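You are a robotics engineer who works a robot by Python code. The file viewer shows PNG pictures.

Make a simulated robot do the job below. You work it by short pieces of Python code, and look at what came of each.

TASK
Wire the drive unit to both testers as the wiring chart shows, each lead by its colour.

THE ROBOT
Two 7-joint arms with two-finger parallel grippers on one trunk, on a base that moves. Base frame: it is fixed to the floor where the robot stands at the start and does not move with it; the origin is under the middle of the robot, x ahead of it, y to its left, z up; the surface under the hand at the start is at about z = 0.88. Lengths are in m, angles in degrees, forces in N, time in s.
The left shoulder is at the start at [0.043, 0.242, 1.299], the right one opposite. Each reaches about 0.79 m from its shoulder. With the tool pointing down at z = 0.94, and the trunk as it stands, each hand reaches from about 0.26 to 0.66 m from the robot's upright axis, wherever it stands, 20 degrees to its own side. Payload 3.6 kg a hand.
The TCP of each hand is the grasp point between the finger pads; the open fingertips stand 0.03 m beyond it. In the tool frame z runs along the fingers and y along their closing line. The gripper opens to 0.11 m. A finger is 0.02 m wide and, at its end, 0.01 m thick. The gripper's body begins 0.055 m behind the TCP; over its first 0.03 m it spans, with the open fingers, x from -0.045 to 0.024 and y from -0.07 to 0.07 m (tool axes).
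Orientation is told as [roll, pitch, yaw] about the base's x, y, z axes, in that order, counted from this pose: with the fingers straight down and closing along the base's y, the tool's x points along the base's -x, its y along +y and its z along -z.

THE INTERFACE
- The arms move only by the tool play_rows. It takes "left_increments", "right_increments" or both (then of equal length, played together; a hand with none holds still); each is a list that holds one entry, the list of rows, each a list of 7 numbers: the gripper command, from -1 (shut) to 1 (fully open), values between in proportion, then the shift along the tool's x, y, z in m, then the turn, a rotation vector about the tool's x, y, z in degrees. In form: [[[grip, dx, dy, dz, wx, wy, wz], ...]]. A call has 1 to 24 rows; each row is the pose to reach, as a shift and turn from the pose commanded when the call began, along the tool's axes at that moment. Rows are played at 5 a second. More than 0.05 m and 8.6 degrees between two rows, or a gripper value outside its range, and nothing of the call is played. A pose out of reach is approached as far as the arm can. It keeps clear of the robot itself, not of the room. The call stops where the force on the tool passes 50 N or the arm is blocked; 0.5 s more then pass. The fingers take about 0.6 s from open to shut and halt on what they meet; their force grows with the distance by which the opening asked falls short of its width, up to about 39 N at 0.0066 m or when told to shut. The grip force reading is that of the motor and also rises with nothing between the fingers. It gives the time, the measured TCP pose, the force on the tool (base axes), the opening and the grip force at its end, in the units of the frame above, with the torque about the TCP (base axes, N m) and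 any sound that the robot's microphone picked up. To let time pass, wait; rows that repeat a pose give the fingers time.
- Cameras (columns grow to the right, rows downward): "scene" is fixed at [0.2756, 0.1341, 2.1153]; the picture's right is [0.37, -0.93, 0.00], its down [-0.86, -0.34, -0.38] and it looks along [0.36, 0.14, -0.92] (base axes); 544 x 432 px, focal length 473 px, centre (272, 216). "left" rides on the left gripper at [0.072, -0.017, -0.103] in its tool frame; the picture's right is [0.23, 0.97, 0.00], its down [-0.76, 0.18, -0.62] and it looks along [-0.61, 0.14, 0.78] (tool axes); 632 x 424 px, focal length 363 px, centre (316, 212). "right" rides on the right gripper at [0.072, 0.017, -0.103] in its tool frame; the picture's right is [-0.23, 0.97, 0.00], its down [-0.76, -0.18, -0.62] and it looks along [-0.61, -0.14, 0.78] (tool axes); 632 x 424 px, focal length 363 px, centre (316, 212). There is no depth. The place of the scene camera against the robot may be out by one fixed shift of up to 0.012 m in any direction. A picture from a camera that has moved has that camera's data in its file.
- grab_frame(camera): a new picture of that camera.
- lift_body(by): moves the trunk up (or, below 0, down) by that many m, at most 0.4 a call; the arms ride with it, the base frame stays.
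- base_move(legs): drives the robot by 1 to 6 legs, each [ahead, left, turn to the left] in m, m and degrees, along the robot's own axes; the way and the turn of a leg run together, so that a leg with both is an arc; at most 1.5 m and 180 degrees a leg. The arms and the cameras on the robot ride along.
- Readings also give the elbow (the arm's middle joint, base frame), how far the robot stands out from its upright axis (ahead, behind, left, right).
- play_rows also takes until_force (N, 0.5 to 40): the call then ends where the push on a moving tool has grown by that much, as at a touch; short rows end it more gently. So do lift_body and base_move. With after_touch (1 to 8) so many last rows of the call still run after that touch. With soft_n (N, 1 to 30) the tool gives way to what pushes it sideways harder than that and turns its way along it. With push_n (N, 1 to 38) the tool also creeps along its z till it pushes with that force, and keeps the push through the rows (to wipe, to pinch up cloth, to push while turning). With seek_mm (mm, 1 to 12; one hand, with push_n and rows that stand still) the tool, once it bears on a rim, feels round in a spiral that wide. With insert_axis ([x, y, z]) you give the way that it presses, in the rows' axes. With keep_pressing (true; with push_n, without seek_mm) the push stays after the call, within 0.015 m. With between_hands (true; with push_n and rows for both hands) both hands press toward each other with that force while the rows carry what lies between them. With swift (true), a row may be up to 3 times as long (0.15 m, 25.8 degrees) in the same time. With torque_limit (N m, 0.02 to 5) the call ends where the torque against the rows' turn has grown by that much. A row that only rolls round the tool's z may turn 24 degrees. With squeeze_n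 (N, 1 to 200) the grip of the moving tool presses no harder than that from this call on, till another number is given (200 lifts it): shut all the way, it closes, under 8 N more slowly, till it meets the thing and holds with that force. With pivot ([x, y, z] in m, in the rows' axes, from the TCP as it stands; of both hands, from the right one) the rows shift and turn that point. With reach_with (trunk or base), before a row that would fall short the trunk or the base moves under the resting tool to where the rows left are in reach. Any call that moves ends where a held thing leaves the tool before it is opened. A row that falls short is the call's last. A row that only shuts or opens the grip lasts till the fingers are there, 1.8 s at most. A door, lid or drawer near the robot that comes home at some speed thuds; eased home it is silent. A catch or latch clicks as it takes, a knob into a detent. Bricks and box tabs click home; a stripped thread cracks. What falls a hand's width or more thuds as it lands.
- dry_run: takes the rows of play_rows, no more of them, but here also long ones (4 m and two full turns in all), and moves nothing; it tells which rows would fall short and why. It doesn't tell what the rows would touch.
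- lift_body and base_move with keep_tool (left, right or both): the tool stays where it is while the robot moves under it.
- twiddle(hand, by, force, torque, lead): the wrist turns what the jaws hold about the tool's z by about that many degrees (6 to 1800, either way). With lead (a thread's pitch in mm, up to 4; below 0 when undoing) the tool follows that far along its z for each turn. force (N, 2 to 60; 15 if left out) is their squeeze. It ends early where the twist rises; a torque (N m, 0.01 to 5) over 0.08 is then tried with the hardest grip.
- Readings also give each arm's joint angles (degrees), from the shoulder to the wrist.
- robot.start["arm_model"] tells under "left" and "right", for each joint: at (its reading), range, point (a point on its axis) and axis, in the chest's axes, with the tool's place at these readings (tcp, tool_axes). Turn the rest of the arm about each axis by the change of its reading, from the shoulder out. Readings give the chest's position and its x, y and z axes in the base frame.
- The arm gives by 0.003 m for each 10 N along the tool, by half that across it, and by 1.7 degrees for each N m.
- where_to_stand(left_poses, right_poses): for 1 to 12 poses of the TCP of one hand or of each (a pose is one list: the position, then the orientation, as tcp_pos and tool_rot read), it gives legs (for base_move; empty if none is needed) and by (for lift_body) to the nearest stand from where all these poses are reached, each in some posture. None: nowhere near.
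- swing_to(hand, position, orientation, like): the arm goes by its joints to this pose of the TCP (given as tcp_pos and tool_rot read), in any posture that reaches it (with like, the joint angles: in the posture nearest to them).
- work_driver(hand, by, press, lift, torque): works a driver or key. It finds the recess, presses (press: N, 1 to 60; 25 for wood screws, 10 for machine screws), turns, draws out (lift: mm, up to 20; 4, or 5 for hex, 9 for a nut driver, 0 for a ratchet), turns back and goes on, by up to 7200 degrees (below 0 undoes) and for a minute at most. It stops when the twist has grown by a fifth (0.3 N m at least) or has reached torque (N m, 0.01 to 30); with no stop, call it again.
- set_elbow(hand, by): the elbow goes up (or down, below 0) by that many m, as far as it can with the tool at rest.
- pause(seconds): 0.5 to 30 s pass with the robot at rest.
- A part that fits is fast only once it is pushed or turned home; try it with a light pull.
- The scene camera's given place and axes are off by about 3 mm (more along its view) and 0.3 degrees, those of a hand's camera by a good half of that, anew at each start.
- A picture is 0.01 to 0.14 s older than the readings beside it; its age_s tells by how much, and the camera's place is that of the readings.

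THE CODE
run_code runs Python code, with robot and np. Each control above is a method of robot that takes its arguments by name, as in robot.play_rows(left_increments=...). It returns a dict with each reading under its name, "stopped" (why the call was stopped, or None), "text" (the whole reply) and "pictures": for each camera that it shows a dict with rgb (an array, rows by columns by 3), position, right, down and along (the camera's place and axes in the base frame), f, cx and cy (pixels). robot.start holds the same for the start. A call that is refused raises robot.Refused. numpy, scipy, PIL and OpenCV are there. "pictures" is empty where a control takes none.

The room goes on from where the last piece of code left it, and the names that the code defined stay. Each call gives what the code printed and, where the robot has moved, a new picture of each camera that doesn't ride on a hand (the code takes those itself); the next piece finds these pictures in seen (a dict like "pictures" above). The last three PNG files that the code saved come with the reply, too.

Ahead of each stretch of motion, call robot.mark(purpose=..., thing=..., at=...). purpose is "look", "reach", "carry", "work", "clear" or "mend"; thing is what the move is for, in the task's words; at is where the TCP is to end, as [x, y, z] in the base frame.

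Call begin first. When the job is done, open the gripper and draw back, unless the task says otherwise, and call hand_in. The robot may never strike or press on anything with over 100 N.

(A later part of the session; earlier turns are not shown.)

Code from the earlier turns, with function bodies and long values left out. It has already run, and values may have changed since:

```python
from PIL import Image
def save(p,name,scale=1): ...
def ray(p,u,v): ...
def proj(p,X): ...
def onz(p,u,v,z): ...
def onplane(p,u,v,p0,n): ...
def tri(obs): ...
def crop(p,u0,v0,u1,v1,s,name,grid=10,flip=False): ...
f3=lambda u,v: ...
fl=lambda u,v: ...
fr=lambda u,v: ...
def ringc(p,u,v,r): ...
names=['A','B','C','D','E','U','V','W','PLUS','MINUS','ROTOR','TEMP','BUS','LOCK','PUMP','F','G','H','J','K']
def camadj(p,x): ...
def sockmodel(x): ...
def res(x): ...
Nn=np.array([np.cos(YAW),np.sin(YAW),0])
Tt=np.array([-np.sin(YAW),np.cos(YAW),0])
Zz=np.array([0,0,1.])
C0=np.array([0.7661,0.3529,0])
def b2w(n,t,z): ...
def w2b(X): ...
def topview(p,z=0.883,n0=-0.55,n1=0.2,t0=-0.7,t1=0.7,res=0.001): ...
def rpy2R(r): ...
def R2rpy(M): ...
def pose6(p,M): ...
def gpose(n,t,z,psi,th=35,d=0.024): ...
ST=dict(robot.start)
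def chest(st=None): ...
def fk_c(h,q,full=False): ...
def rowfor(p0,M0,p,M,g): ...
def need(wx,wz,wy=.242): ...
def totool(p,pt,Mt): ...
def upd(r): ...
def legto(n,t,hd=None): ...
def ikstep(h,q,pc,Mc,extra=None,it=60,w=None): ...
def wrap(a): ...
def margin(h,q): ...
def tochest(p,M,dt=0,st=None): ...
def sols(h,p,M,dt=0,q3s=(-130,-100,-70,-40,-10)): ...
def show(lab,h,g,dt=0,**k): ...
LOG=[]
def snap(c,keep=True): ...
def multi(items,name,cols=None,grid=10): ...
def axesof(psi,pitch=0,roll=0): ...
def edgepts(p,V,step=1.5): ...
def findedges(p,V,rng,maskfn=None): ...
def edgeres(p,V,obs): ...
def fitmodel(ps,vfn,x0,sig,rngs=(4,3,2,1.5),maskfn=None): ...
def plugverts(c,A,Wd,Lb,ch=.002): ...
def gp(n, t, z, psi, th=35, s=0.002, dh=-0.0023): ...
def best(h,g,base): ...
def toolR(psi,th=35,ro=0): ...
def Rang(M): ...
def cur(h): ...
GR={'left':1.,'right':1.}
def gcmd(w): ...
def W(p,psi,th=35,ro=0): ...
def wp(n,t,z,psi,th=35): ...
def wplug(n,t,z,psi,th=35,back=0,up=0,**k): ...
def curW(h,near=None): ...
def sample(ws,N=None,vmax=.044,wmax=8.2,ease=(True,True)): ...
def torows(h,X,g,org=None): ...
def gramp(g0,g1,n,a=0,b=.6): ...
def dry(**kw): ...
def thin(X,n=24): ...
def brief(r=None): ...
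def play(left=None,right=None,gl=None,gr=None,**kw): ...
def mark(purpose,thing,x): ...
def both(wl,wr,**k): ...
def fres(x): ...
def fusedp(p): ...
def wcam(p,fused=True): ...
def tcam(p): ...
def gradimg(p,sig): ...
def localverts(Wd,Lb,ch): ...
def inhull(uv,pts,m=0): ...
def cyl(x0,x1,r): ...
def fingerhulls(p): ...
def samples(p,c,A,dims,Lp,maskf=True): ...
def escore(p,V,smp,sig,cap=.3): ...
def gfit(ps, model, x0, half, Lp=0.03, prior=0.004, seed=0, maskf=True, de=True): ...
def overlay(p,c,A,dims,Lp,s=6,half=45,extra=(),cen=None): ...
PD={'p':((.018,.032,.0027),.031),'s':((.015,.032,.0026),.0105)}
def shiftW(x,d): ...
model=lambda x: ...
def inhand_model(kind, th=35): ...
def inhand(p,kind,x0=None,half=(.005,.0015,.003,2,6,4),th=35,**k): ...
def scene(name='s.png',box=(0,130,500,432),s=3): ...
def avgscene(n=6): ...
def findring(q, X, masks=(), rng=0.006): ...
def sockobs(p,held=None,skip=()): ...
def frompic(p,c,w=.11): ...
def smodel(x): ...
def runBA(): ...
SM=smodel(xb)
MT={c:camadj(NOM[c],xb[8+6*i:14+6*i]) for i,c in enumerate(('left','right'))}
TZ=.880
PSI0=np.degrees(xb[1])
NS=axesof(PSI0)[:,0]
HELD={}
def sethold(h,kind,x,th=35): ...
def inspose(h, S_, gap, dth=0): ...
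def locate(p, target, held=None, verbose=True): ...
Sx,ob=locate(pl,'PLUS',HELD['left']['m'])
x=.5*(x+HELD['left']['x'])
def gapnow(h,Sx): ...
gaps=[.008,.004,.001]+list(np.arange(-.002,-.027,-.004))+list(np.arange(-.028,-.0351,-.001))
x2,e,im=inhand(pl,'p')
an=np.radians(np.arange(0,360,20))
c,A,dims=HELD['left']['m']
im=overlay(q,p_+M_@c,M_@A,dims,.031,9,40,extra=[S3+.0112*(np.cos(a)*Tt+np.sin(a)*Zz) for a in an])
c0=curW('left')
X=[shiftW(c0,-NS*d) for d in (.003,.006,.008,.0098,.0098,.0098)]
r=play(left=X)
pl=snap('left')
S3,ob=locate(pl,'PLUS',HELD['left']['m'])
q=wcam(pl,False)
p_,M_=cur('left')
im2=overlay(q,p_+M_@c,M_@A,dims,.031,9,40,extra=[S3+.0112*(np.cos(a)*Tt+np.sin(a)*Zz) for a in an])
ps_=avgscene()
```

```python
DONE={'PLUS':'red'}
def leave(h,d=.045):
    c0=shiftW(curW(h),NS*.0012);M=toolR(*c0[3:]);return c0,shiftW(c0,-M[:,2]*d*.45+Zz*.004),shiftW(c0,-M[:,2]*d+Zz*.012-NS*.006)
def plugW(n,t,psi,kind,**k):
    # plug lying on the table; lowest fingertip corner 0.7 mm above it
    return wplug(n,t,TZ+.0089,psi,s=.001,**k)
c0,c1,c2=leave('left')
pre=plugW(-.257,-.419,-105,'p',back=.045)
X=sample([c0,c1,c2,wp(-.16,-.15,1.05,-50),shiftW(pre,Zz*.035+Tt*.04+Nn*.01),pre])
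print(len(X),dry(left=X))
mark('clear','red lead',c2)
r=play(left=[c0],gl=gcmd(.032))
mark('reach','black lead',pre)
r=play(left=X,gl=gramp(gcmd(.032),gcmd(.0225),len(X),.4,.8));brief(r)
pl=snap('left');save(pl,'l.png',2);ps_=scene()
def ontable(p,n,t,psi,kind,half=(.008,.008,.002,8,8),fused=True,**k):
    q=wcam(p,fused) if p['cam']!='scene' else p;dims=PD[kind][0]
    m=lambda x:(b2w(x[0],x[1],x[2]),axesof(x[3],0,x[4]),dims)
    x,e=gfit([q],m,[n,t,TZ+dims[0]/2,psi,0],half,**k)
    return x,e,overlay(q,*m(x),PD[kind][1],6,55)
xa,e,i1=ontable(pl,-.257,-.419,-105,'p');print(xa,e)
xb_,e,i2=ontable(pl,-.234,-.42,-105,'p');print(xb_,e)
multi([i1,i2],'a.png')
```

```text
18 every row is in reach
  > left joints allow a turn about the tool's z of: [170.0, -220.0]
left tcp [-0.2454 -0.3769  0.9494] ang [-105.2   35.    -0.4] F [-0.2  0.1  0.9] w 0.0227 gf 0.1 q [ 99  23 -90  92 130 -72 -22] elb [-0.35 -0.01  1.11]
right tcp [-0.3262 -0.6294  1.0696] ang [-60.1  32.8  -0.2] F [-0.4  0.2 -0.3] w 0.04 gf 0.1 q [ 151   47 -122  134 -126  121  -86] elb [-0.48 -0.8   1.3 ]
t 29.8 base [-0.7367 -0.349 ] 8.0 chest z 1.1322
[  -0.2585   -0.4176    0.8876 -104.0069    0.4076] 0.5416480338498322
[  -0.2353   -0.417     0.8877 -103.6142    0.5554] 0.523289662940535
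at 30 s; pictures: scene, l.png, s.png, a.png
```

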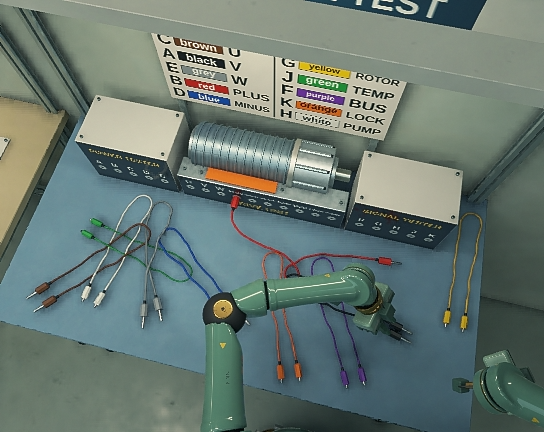

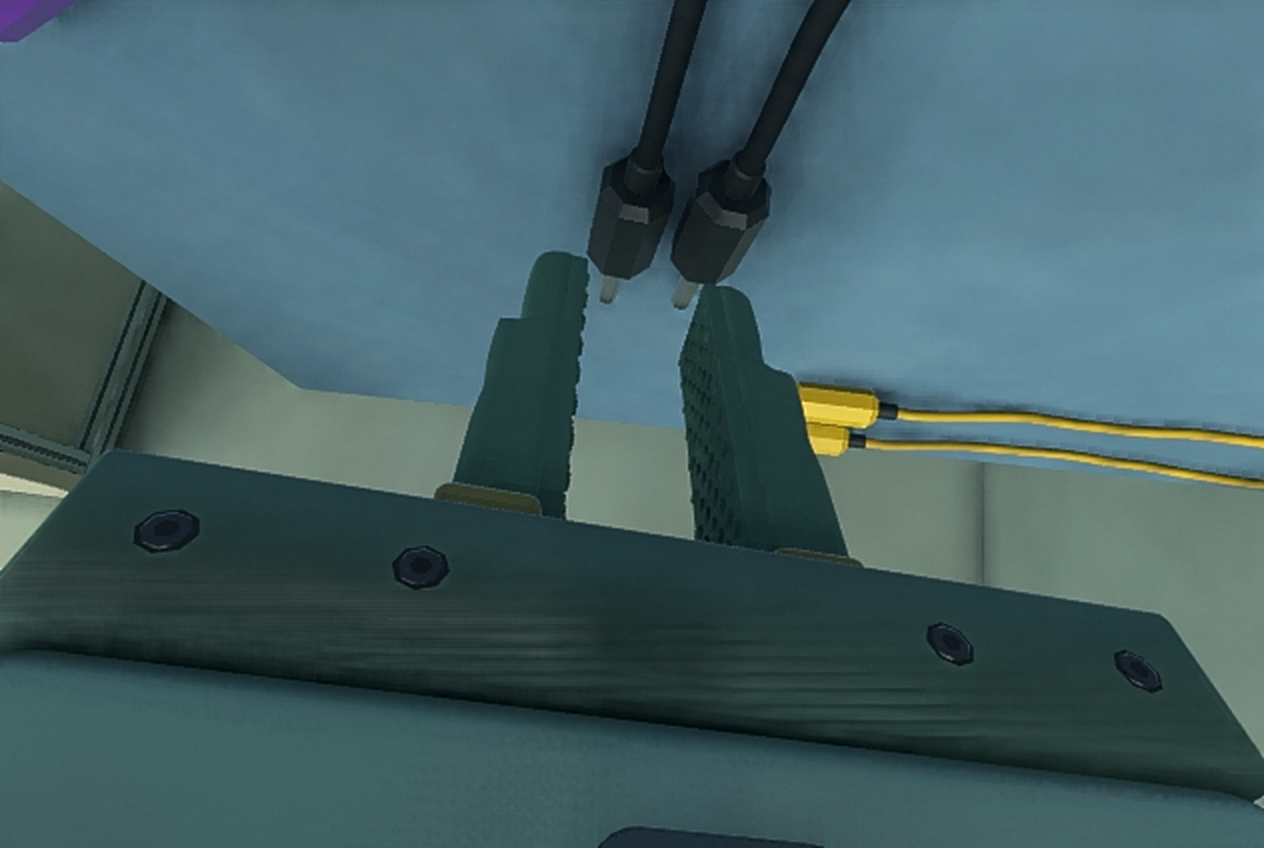

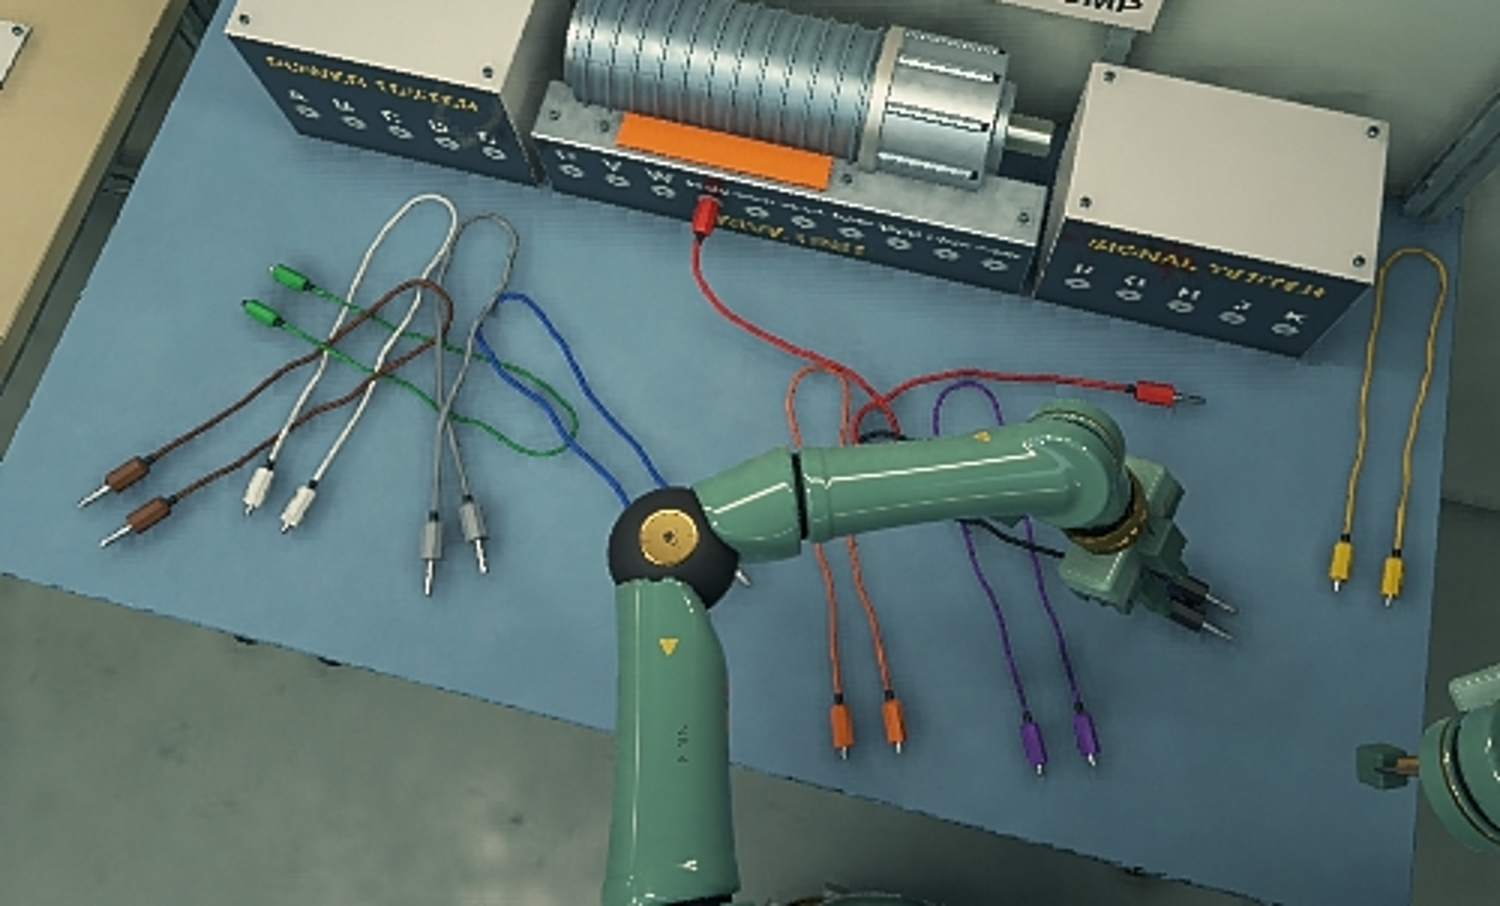

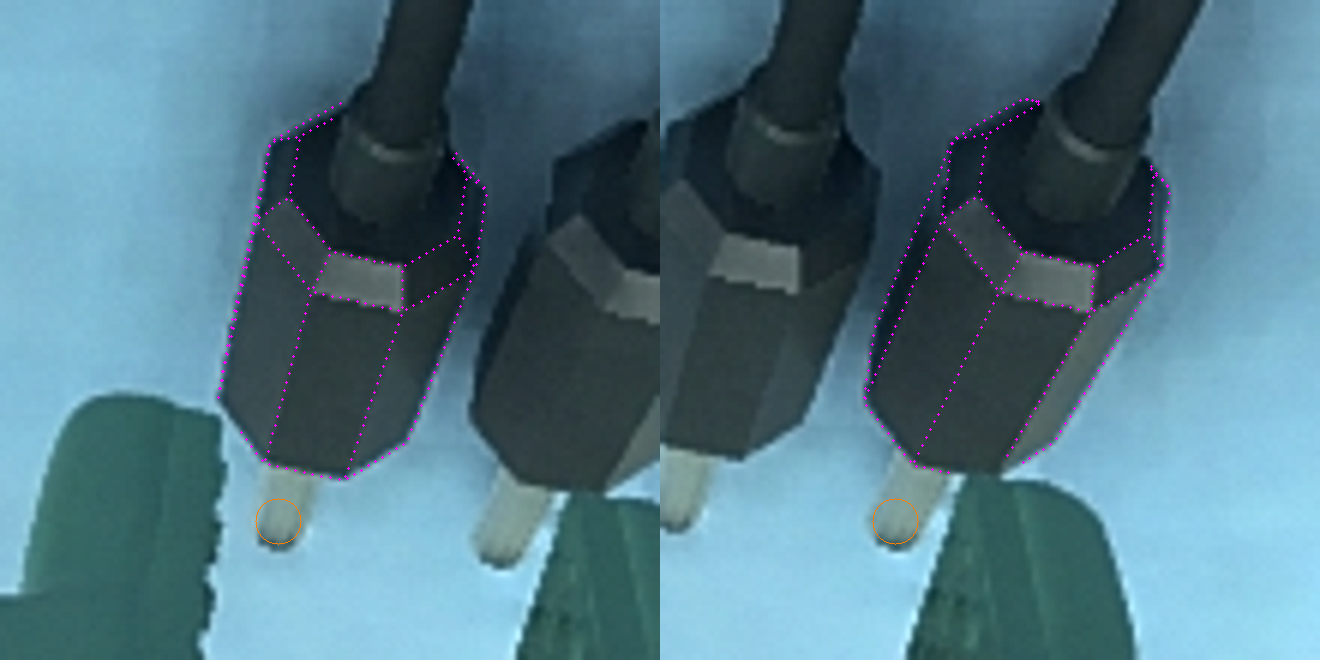

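```python
ZC=.9098   # TCP height at fingertip contact, tilt 35
def graspW(p,x,kind,clear=.0005,s=.0015):
    # x: fitted plug (n,t,z,psi) in the fused frame of picture p; result in the frame of this rest's reading
    zc=TZ-.001+PD[kind][0][0]/2
    g=wplug(x[0],x[1],x[2],x[3],s=s);g[2]=ZC+clear+.4*(x[2]-zc)
    return shiftW(g,p['tp']-fusedp(p))
g=graspW(pl,xa,'p');side=axesof(xa[3])[:,1];print(w2b(g[:3]),w2b(C0+side))
a=shiftW(g,Zz*.0135-side*.0015);b=shiftW(g,Zz*.024-side*.0015-axesof(xa[3])[:,0]*.004)
X=np.vstack([sample([curW('left'),b,a],vmax=.01,ease=(False,False)),a,shiftW(g,Zz*.009),shiftW(g,Zz*.005),shiftW(g,Zz*.002),g])
G=[GR['left']]*(len(X)-5)+[gcmd(.042)]*5
mark('reach','black lead',g)
r=play(left=X,gl=G,until_force=5);brief(r)
pl2=snap('left');x,e,im=inhand(pl2,'p',half=(.005,.004,.003,5,3,8));print(x,e);save(pl2,'l.png',2)
```

```text
[-0.2548 -0.4019  0.9094] [ 0.9703 -0.242   0.    ]
STOPPED stopped in row 5 (left hand): the force on the tool changed by as much as was asked; the commanded pose now lies on the row's line, as far along as the tool got
  > left joints allow a turn about the tool's z of: [170.0, -220.0]
  > stopped in row 5 (left hand): the force on the tool changed by as much as was asked; the commanded pose now lies on the row's line, as far along as the tool got
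left tcp [-0.2574 -0.4008  0.928 ] ang [-104.1   35.3    0.2] F [-0.3 -0.9  1.6] w 0.0418 gf 0.0 q [ 97  20 -91  93 124 -68 -20] elb [-0.34 -0.03  1.1 ]
right tcp [-0.3263 -0.6297  1.0707] ang [-60.1  32.8  -0.2] F [-0.2  0.7 -0.3] w 0.04 gf 0.1 q [ 151   47 -122  134 -126  121  -86] elb [-0.48 -0.8   1.29]
t 32.1 base [-0.7367 -0.349 ] 8.0 chest z 1.1321
[-0.0018 -0.0007 -0.0008  5.6587  0.6557 -3.553 ] 0.17069634855871135
at 32 s; pictures: scene, l.png
```

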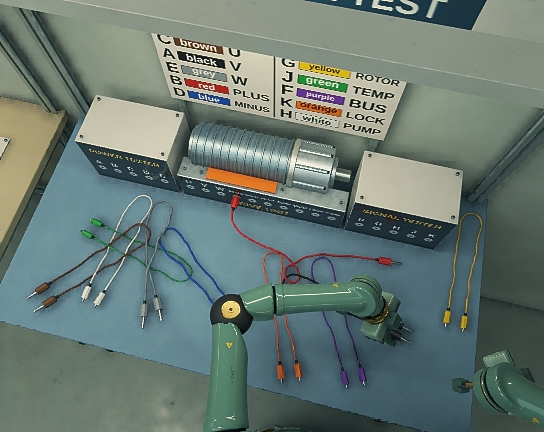

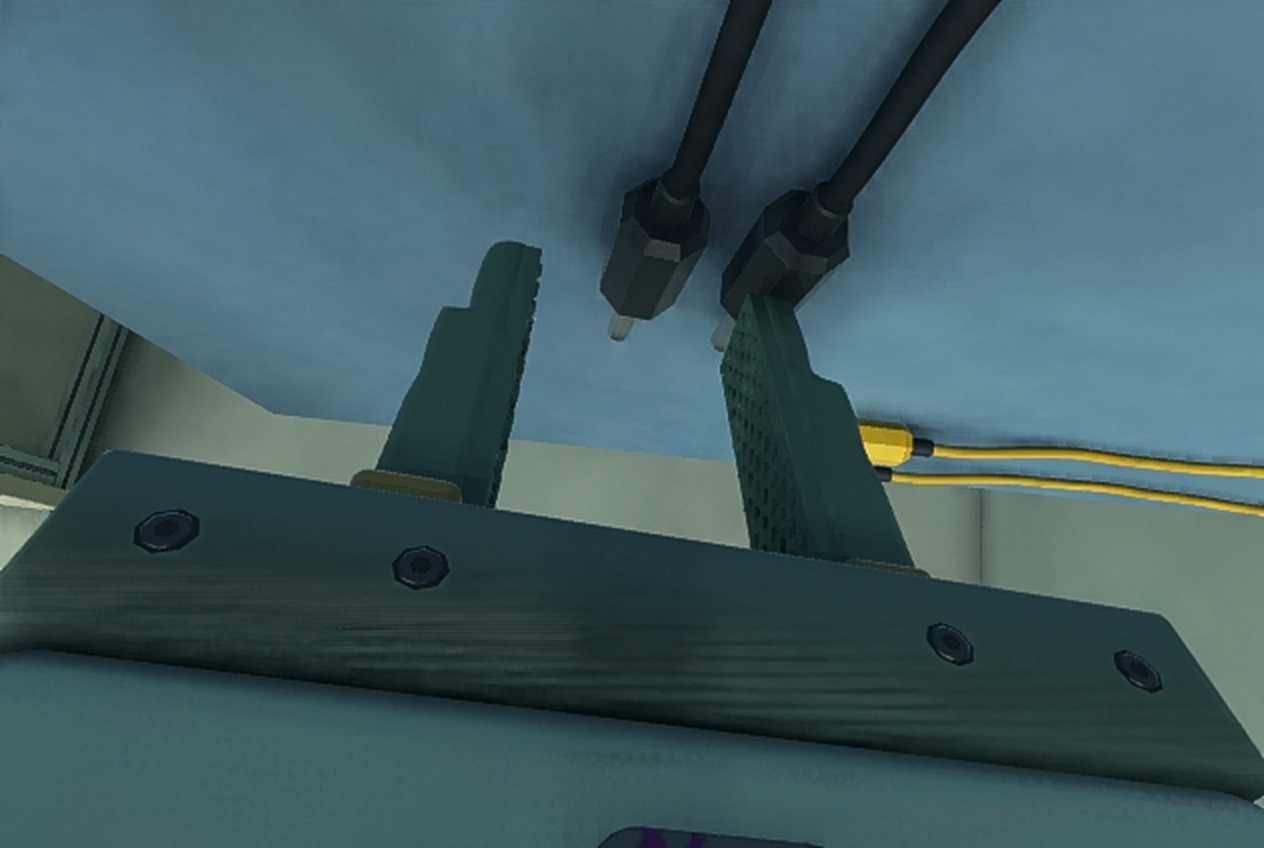

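```python
xa,e,i1=ontable(pl2,*xa[[0,1,3]],'p',half=(.004,.004,.002,4,5));print(xa,e)
xb_,e,i2=ontable(pl2,*xb_[[0,1,3]],'p',half=(.004,.004,.002,4,5));print(xb_,e)
g=graspW(pl2,xa,'p');side=axesof(xa[3])[:,1];print(w2b(g[:3]))
a=shiftW(g,-side*.0016)
mark('mend','black lead',g)
X=[shiftW(a,Zz*h) for h in (.0195,.0195,.017,.015,.0135,.012,.0105,.009)]
r=play(left=X,gl=gcmd(.0222),until_force=3);brief(r)
pl2=snap('left');save(pl2,'l.png',2)
```

```text
[  -0.2594   -0.4187    0.8881 -103.7491    1.1172] 0.4931683828145261
[  -0.2312   -0.419     0.8883 -103.7832   -2.289 ] 0.5259678164421638
[-0.2561 -0.4036  0.9103]
STOPPED stopped in row 7 (left hand): the force on the tool changed by as much as was asked; the commanded pose now lies on the row's line, as far along as the tool got
  > left joints allow a turn about the tool's z of: [170.0, -220.0]
  > stopped in row 7 (left hand): the force on the tool changed by as much as was asked; the commanded pose now lies on the row's line, as far along as the tool got
left tcp [-0.2567 -0.4029  0.9237] ang [-103.6   34.8    0.2] F [-0.7 -0.8  2.7] w 0.0225 gf 0.1 q [ 96  20 -92  93 123 -68 -19] elb [-0.35 -0.03  1.1 ]
right tcp [-0.3263 -0.6297  1.0707] ang [-60.1  32.8  -0.2] F [ 0.8  1.1 -0.2] w 0.04 gf 0.0 q [ 151   47 -122  134 -126  121  -86] elb [-0.48 -0.8   1.29]
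t 34.0 base [-0.7367 -0.349 ] 8.0 chest z 1.1322
at 34 s; pictures: scene, l.png
```

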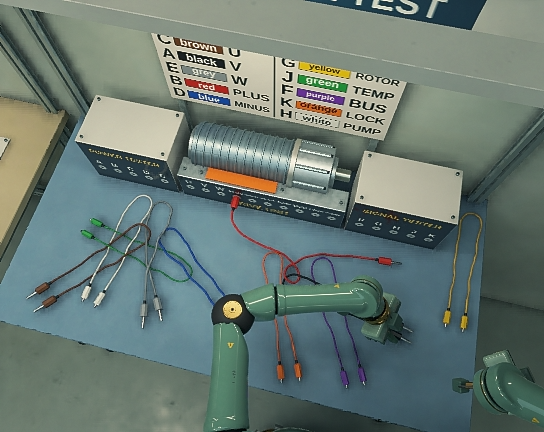

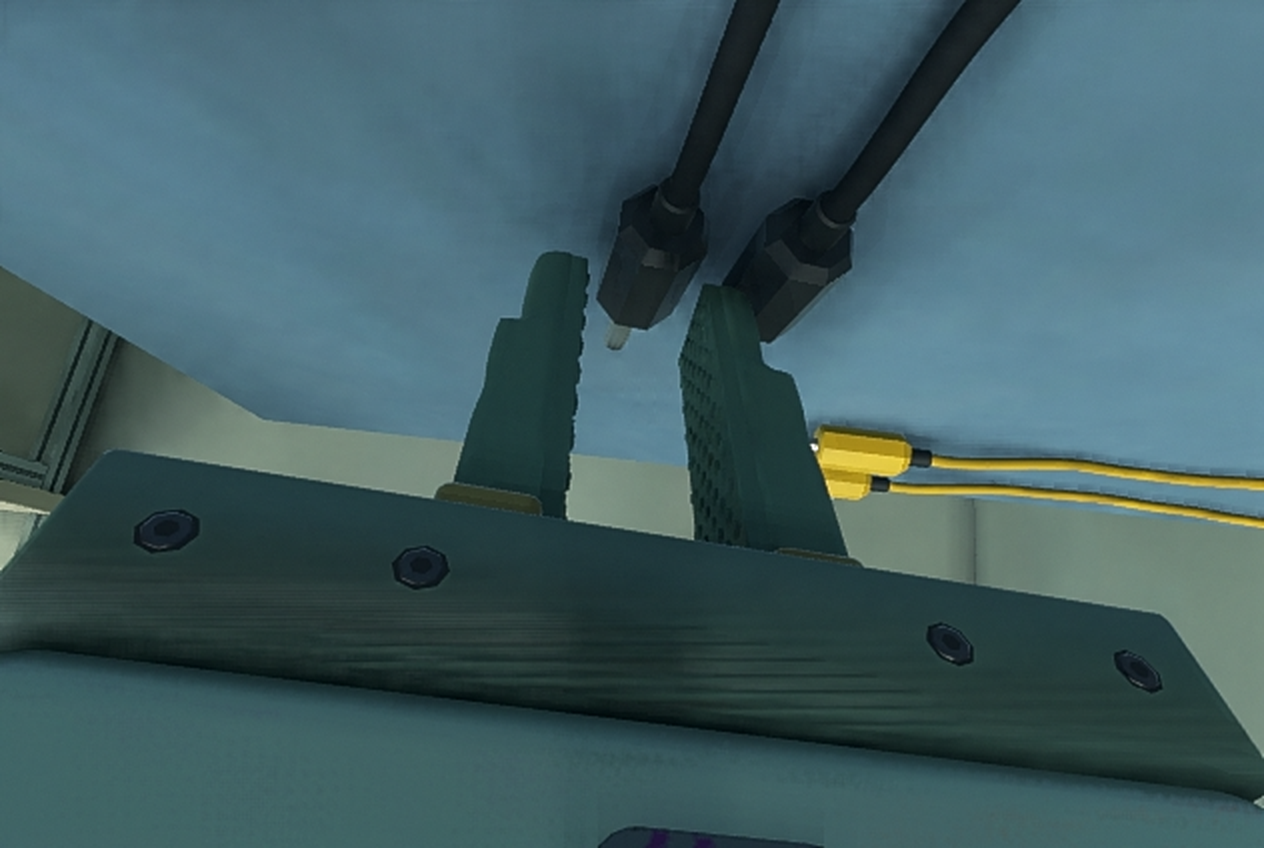

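```python
r=play(left=[shiftW(curW('left'),Zz*.0007)],gl=gcmd(.038))
pl2=snap('left')
xa,e,i1=ontable(pl2,*xa[[0,1,3]],'p',half=(.004,.004,.002,4,5));print(xa,e)
xb_,e,i2=ontable(pl2,xb_[0]+.009,xb_[1]-.002,xb_[3],'p',half=(.009,.006,.002,10,22));print(xb_,e)
g=graspW(pl2,xa,'p');print(w2b(g[:3]),'lateral',(b2w(*xb_[:3])-b2w(*xa[:3]))@side)
save(pl2,'l.png',2);multi([i1,i2],'a.png');brief(r)
```

```text
[  -0.2587   -0.4178    0.8874 -103.9124    0.8097] 0.4911949473720051
[  -0.2201   -0.4201    0.8877 -100.5295   -0.9623] 0.514713646194072
[-0.2552 -0.4029  0.91  ] lateral 0.03800193823662814
  > left joints allow a turn about the tool's z of: [170.0, -220.0]
left tcp [-0.2572 -0.4032  0.9241] ang [-103.6   34.8    0.1] F [ 0.9  0.1 -0.4] w 0.0374 gf 0.1 q [ 96  20 -92  93 123 -68 -18] elb [-0.35 -0.03  1.1 ]
right tcp [-0.326  -0.6298  1.0707] ang [-60.1  32.8  -0.2] F [-0.3  0.2  0.2] w 0.04 gf 0.1 q [ 151   47 -122  134 -126  121  -86] elb [-0.48 -0.8   1.29]
t 34.6 base [-0.7367 -0.349 ] 8.0 chest z 1.1322
at 35 s; pictures: scene, l.png, a.png
```

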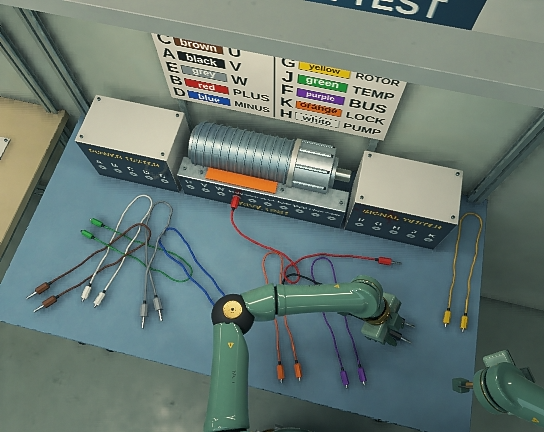

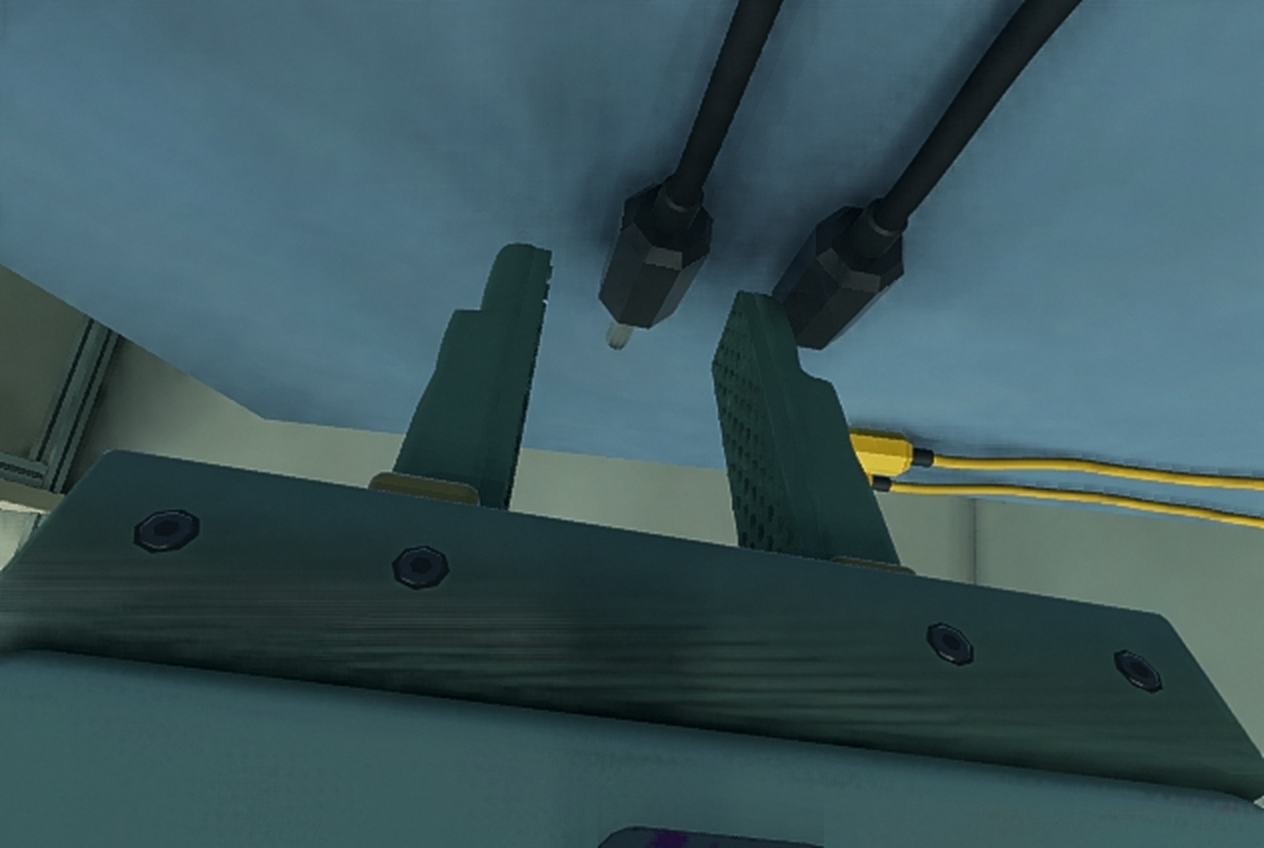

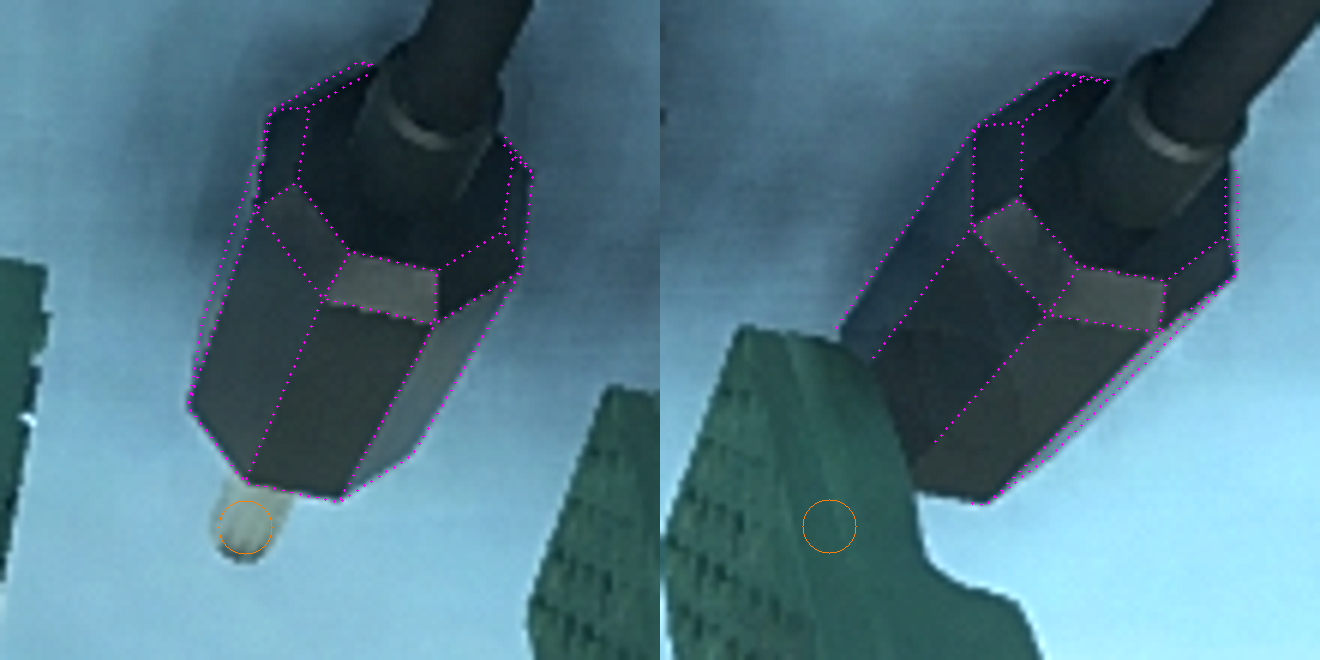

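```python
def grasp(h,g,kind,thing,w=None,vmax=.014):
    mark('reach',thing,g)
    X=sample([curW(h,g[3]),shiftW(g,Zz*.004),g],vmax=vmax,ease=(False,True),N=3)
    r=play(**{h:X,'g'+h[0]:GR[h] if w is None else gcmd(w)})
    F=np.array(ST[h+'_ft_force']);print('down: F',F,'z',ST[h+'_tcp_pos'][2],r['stopped'])
    if r['stopped'] or F[2]>12: brief(r);return None
    r=play(**{h:[shiftW(curW(h),Zz*(.0003*F[2] if F[2]>2 else 0))],'g'+h[0]:-1});brief(r)
    p=snap(h);x,e,im=inhand(p,kind,x0=np.array([-.002,0,.0022 if kind=='p' else .001,0,0,0]));print('in hand',x,e)
    x[3]=0;x[4]*=.5;sethold(h,kind,x);return im
im=grasp('left',g,'p','black lead',w=.029)
def tosocket(h,k,via,thing,gap=.012,go=True,other=None,vmax=.042):
    tg=inspose(h,SM[k],gap);ws=list(via)+[shiftW(tg,-NS*.03+Zz*.012),tg]
    X=sample(ws,vmax=vmax);t=dry(**{h:thin(X)});print(len(X),t)
    if not go or 'every' not in t: return X
    mark('carry',thing+' to '+k,tg)
    for part in ([X] if len(X)<=24 else [X[:len(X)//2],X[len(X)//2:]]):
        r=play(**{h:part})
        if r['stopped']: break
    brief(r);return X
def aim(h,k):
    p=snap(h);H=HELD[h];x,e,im=inhand(p,H['kind'],x0=H['x']);print('in hand',x,e)
    x=.5*(x+H['x']);x[3]=0;sethold(h,H['kind'],x)
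    Sx,ob=locate(p,k,HELD[h]['m'],);print('tip offset',gapnow(h,Sx))
    q=wcam(p,False);p_,M_=cur(h);c,A,dims=HELD[h]['m']
    im=overlay(q,p_+M_@c,M_@A,dims,PD[H['kind']][1],6,55,extra=[Sx+.0112*(np.cos(a)*Tt+np.sin(a)*Zz) for a in np.radians(np.arange(0,360,30))])
    a=np.array(Image.fromarray(p['rgb']).resize((984,660),Image.LANCZOS))[::-1,::-1]
    Image.fromarray(np.hstack([a,im[::-1,::-1]])).save('a.png');return Sx
if im is not None and .0155<ST['left_gripper_width']<.018:
    c0=curW('left')
    X=tosocket('left','V',[c0,shiftW(c0,Zz*.045+Tt*.012),wplug(-.25,-.27,.99,-75),wplug(-.19,.03,1.0,-15)],'black lead')
    Sx=aim('left','V');ps_=scene()
```

```text
down: F [ 0.1 -0.1 -0.3] z 0.9123 None
  > left joints allow a turn about the tool's z of: [160.0, -230.0]
left tcp [-0.2547 -0.4024  0.9126] ang [-104.1   34.9    0. ] F [ 0.1  1.2 -0.2] w 0.017 gf 39.0 q [ 95  20 -92  92 123 -67 -20] elb [-0.34 -0.03  1.09]
right tcp [-0.326  -0.6298  1.0706] ang [-60.1  32.8  -0.2] F [ 1.  -1.4  0.5] w 0.04 gf 0.1 q [ 151   47 -122  134 -126  121  -86] elb [-0.48 -0.8   1.29]
t 36.4 base [-0.7367 -0.349 ] 8.0 chest z 1.1322
in hand [-0.0012  0.      0.0012  0.4719  0.2045 -0.0498] 0.47874276406639743
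19 every row is in reach
  > left joints allow a turn about the tool's z of: [190.0, -150.0]
left tcp [-0.0801  0.155   0.9607] ang [ 0.1 34.9 -0.1] F [ 0.4 -0.4 -0.3] w 0.017 gf 38.9 q [104  62 -97  68 106 -60  23] elb [-0.48  0.15  1.13]
right tcp [-0.3259 -0.6296  1.0707] ang [-59.9  32.8  -0.2] F [ 0.4 -1.   0.7] w 0.04 gf 0.1 q [ 151   47 -122  134 -126  121  -86] elb [-0.48 -0.8   1.3 ]
t 40.6 base [-0.7367 -0.349 ] 8.0 chest z 1.1339
in hand [-0.0024 -0.      0.0016 -0.0468 -0.1129  0.6548] 0.467820041833274
rings ['C', 'D', 'E', 'W', 'PLUS', 'MINUS'] shift [-0.0013 -0.0005  0.0013] rms 0.54
tip offset [ 0.0148  0.0018 -0.0039]
at 41 s; pictures: scene, a.png, s.png
```

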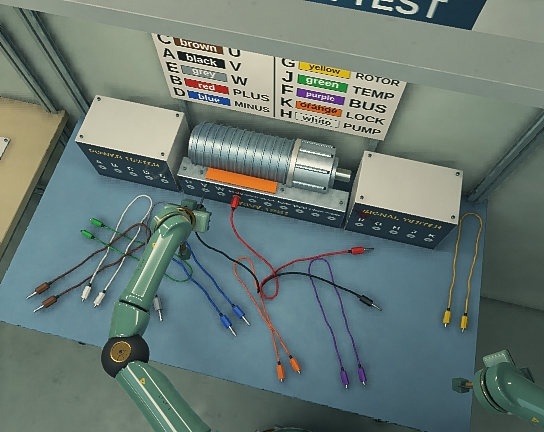

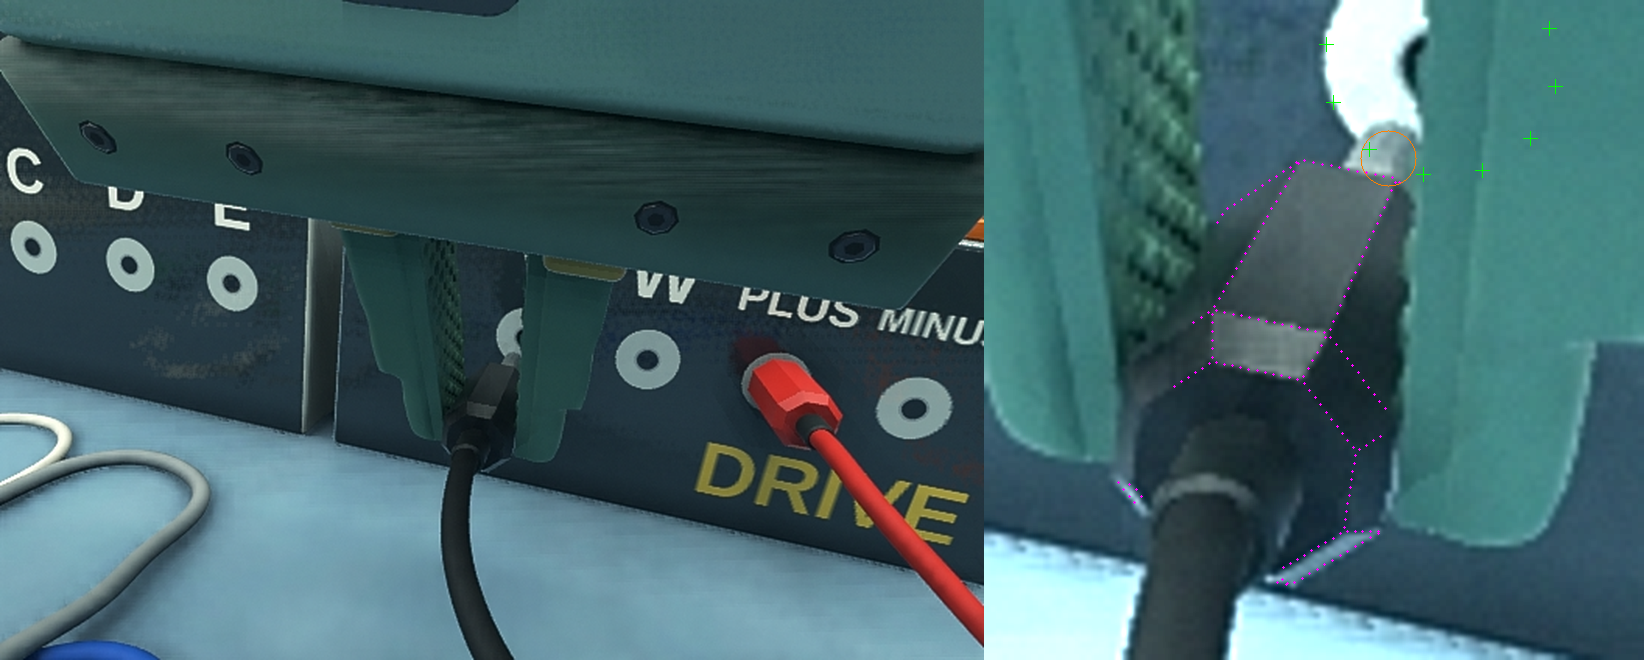

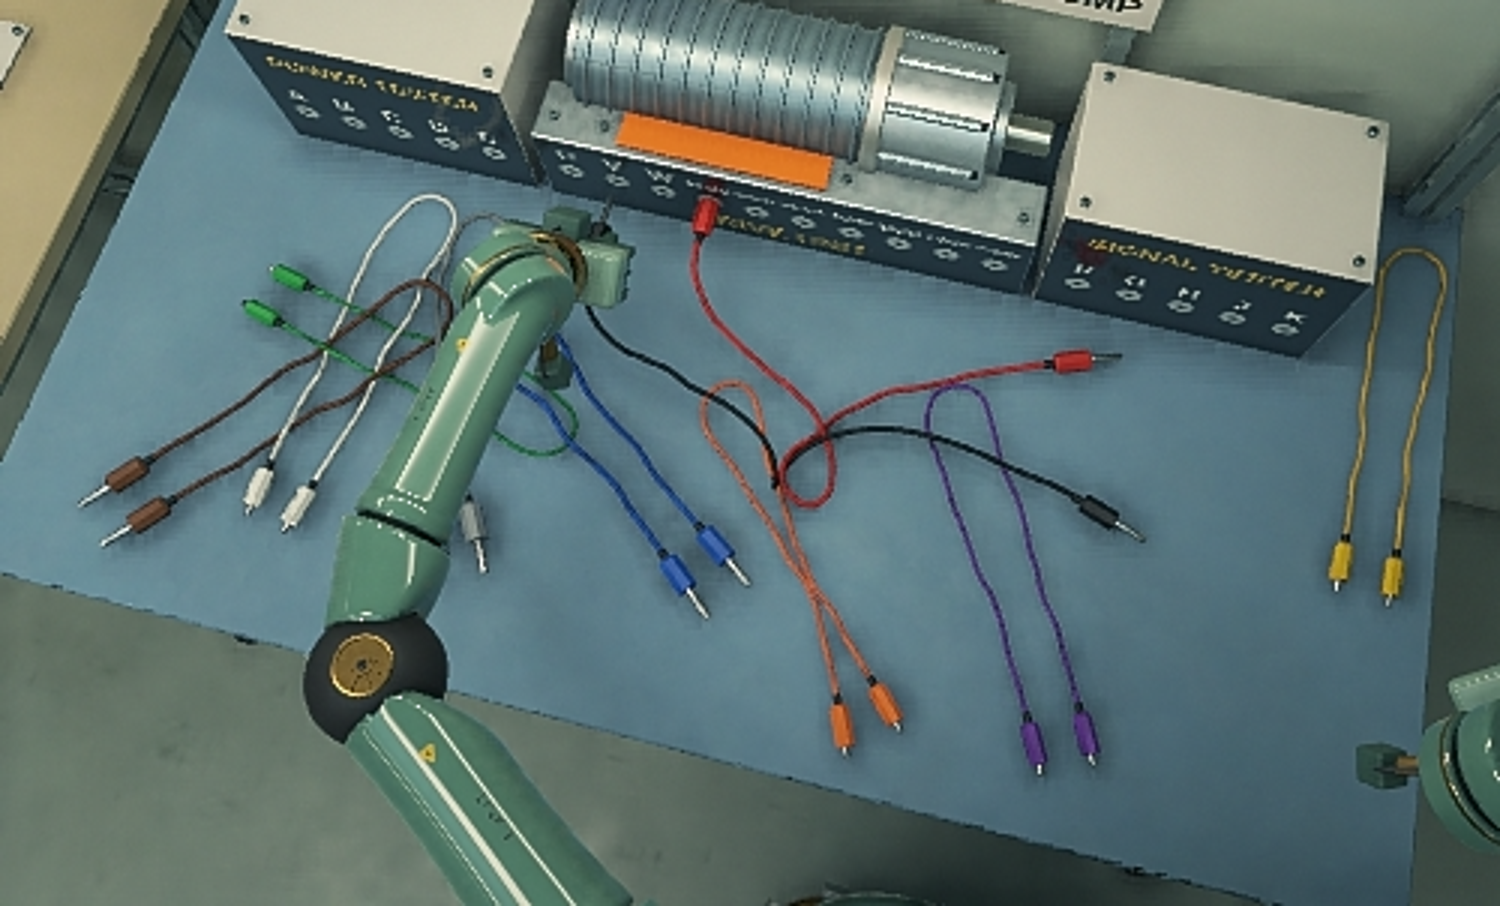

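```python
KIND={k:('p' if i<10 else 's') for i,k in enumerate(names)}
def sockobs(p,held=None,skip=()):
    q=wcam(p) if p['cam']!='scene' else p;masks=fingerhulls(p) if p['cam']!='scene' else []
    if held is not None:
        c,A,dims=held;masks=masks+[proj(MT[p['cam']],c+np.vstack([localverts(*dims),cyl(0,.048,.003)])@A.T)]
    for k in DONE:
        if (SM[k]-NS*.07-q['position'])@q['along']>.02:
            d=PD[KIND[k]][0];A=axesof(PSI0);c=SM[k]-NS*.0175
            masks=masks+[proj(q,c+localverts(d[0]+.0012,d[1]+.002,d[2])@A.T),proj(q,c+cyl(0,-.04,.005)@A.T)]
    out={}
    for k in names:
        if k in skip or (SM[k]-q['position'])@q['along']<.05: continue
        uv=proj(q,SM[k])
        if not(-5<uv[0]<637 and 0<uv[1]<424): continue
        r=findring(q,SM[k],masks)
        if r is not None and r[2]>.33 and r[3]<.0002: out[k]=(proj(q,r[0]),)+r
    return out
HOME={'p':-.0285,'s':None}
def press(h,k,Sx,thing,over=.008,home=None,lim=26):
    kind=HELD[h]['kind'];home=home or HOME[kind];g0=gapnow(h,Sx)
    gaps=[g0[0]*.65,g0[0]*.35,.001]+list(np.arange(-.003,home+.006,-.0045))
    gaps+=list(np.linspace(gaps[-1],home-over,int(np.ceil((gaps[-1]-home+over)/.002))+1)[1:])
    X=[inspose(h,Sx,g) for g in gaps]
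    mark('work',thing+' into '+k,inspose(h,Sx,home))
    r=play(**{h:X},until_force=lim);F=np.array(ST[h+'_ft_force'])
    print('press:',r['stopped'],[l for l in r['text'].split('\n') if 'heard' in l],'F',np.round([F@NS,F@Tt,F[2]],1),'T',ST[h+'_wrist_torque'],'tip',gapnow(h,Sx))
    return r,F@NS,gapnow(h,Sx)[0]
def pull(h,k,thing,target=4.):
    F=np.array(ST[h+'_ft_force'])@NS;c0=curW(h);d=(target-F)*.00038;p0=snap(h)
    n=max(int(np.ceil(d/.0035)),1)
    mark('work',thing+' in '+k+', light pull',shiftW(c0,-NS*.001))
    r=play(**{h:[shiftW(c0,-NS*d*(i+1)/n) for i in range(n)]+[shiftW(c0,-NS*d)]*2})
    F=np.array(ST[h+'_ft_force']);p=snap(h)
    Sa,_=locate(p,k,HELD[h]['m'],False);x,e,im=inhand(p,HELD[h]['kind'],x0=HELD[h]['x'])
    print('pull: F',np.round([F@NS,F@Tt,F[2]],1),[l for l in r['text'].split('\n') if 'heard' in l],'tip',gapnow(h,Sa),'slip',np.round(x-HELD[h]['x'],4)[:3])
    a=np.array(Image.fromarray(p['rgb']).resize((984,660),Image.LANCZOS))[::-1,::-1]
    Image.fromarray(np.hstack([a,im[::-1,::-1]])).save('a.png')
    return F@NS,gapnow(h,Sa)[0]
Sx,ob=locate(LOG[-1],'V',HELD['left']['m']);print(gapnow('left',Sx))
r,F,d=press('left','V',Sx,'black lead')
if d<-.026: print(pull('left','V','black lead'))
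ps_=avgscene();Image.fromarray(topview(ps_,n0=-.48,n1=.05,t0=-.55,t1=.2,res=.0005)).save('b.png')
```

```text
rings ['C', 'D', 'E', 'W', 'MINUS'] shift [-0.0013 -0.0005  0.0013] rms 0.56
[ 0.0148  0.0018 -0.004 ]
press: None ['heard: snap'] F [-24.4  -4.5  -3. ] T [-0.21, 0.34, -0.04] tip [-0.0301  0.0001 -0.0011]
pull: F [ 4.2  2.6 -0.1] [] tip [-0.0295 -0.      0.0001] slip [0.0002 0.0002 0.0016]
(np.float64(4.1940613110050196), np.float64(-0.029533586962792836))
at 46 s; pictures: scene, a.png, b.png
```

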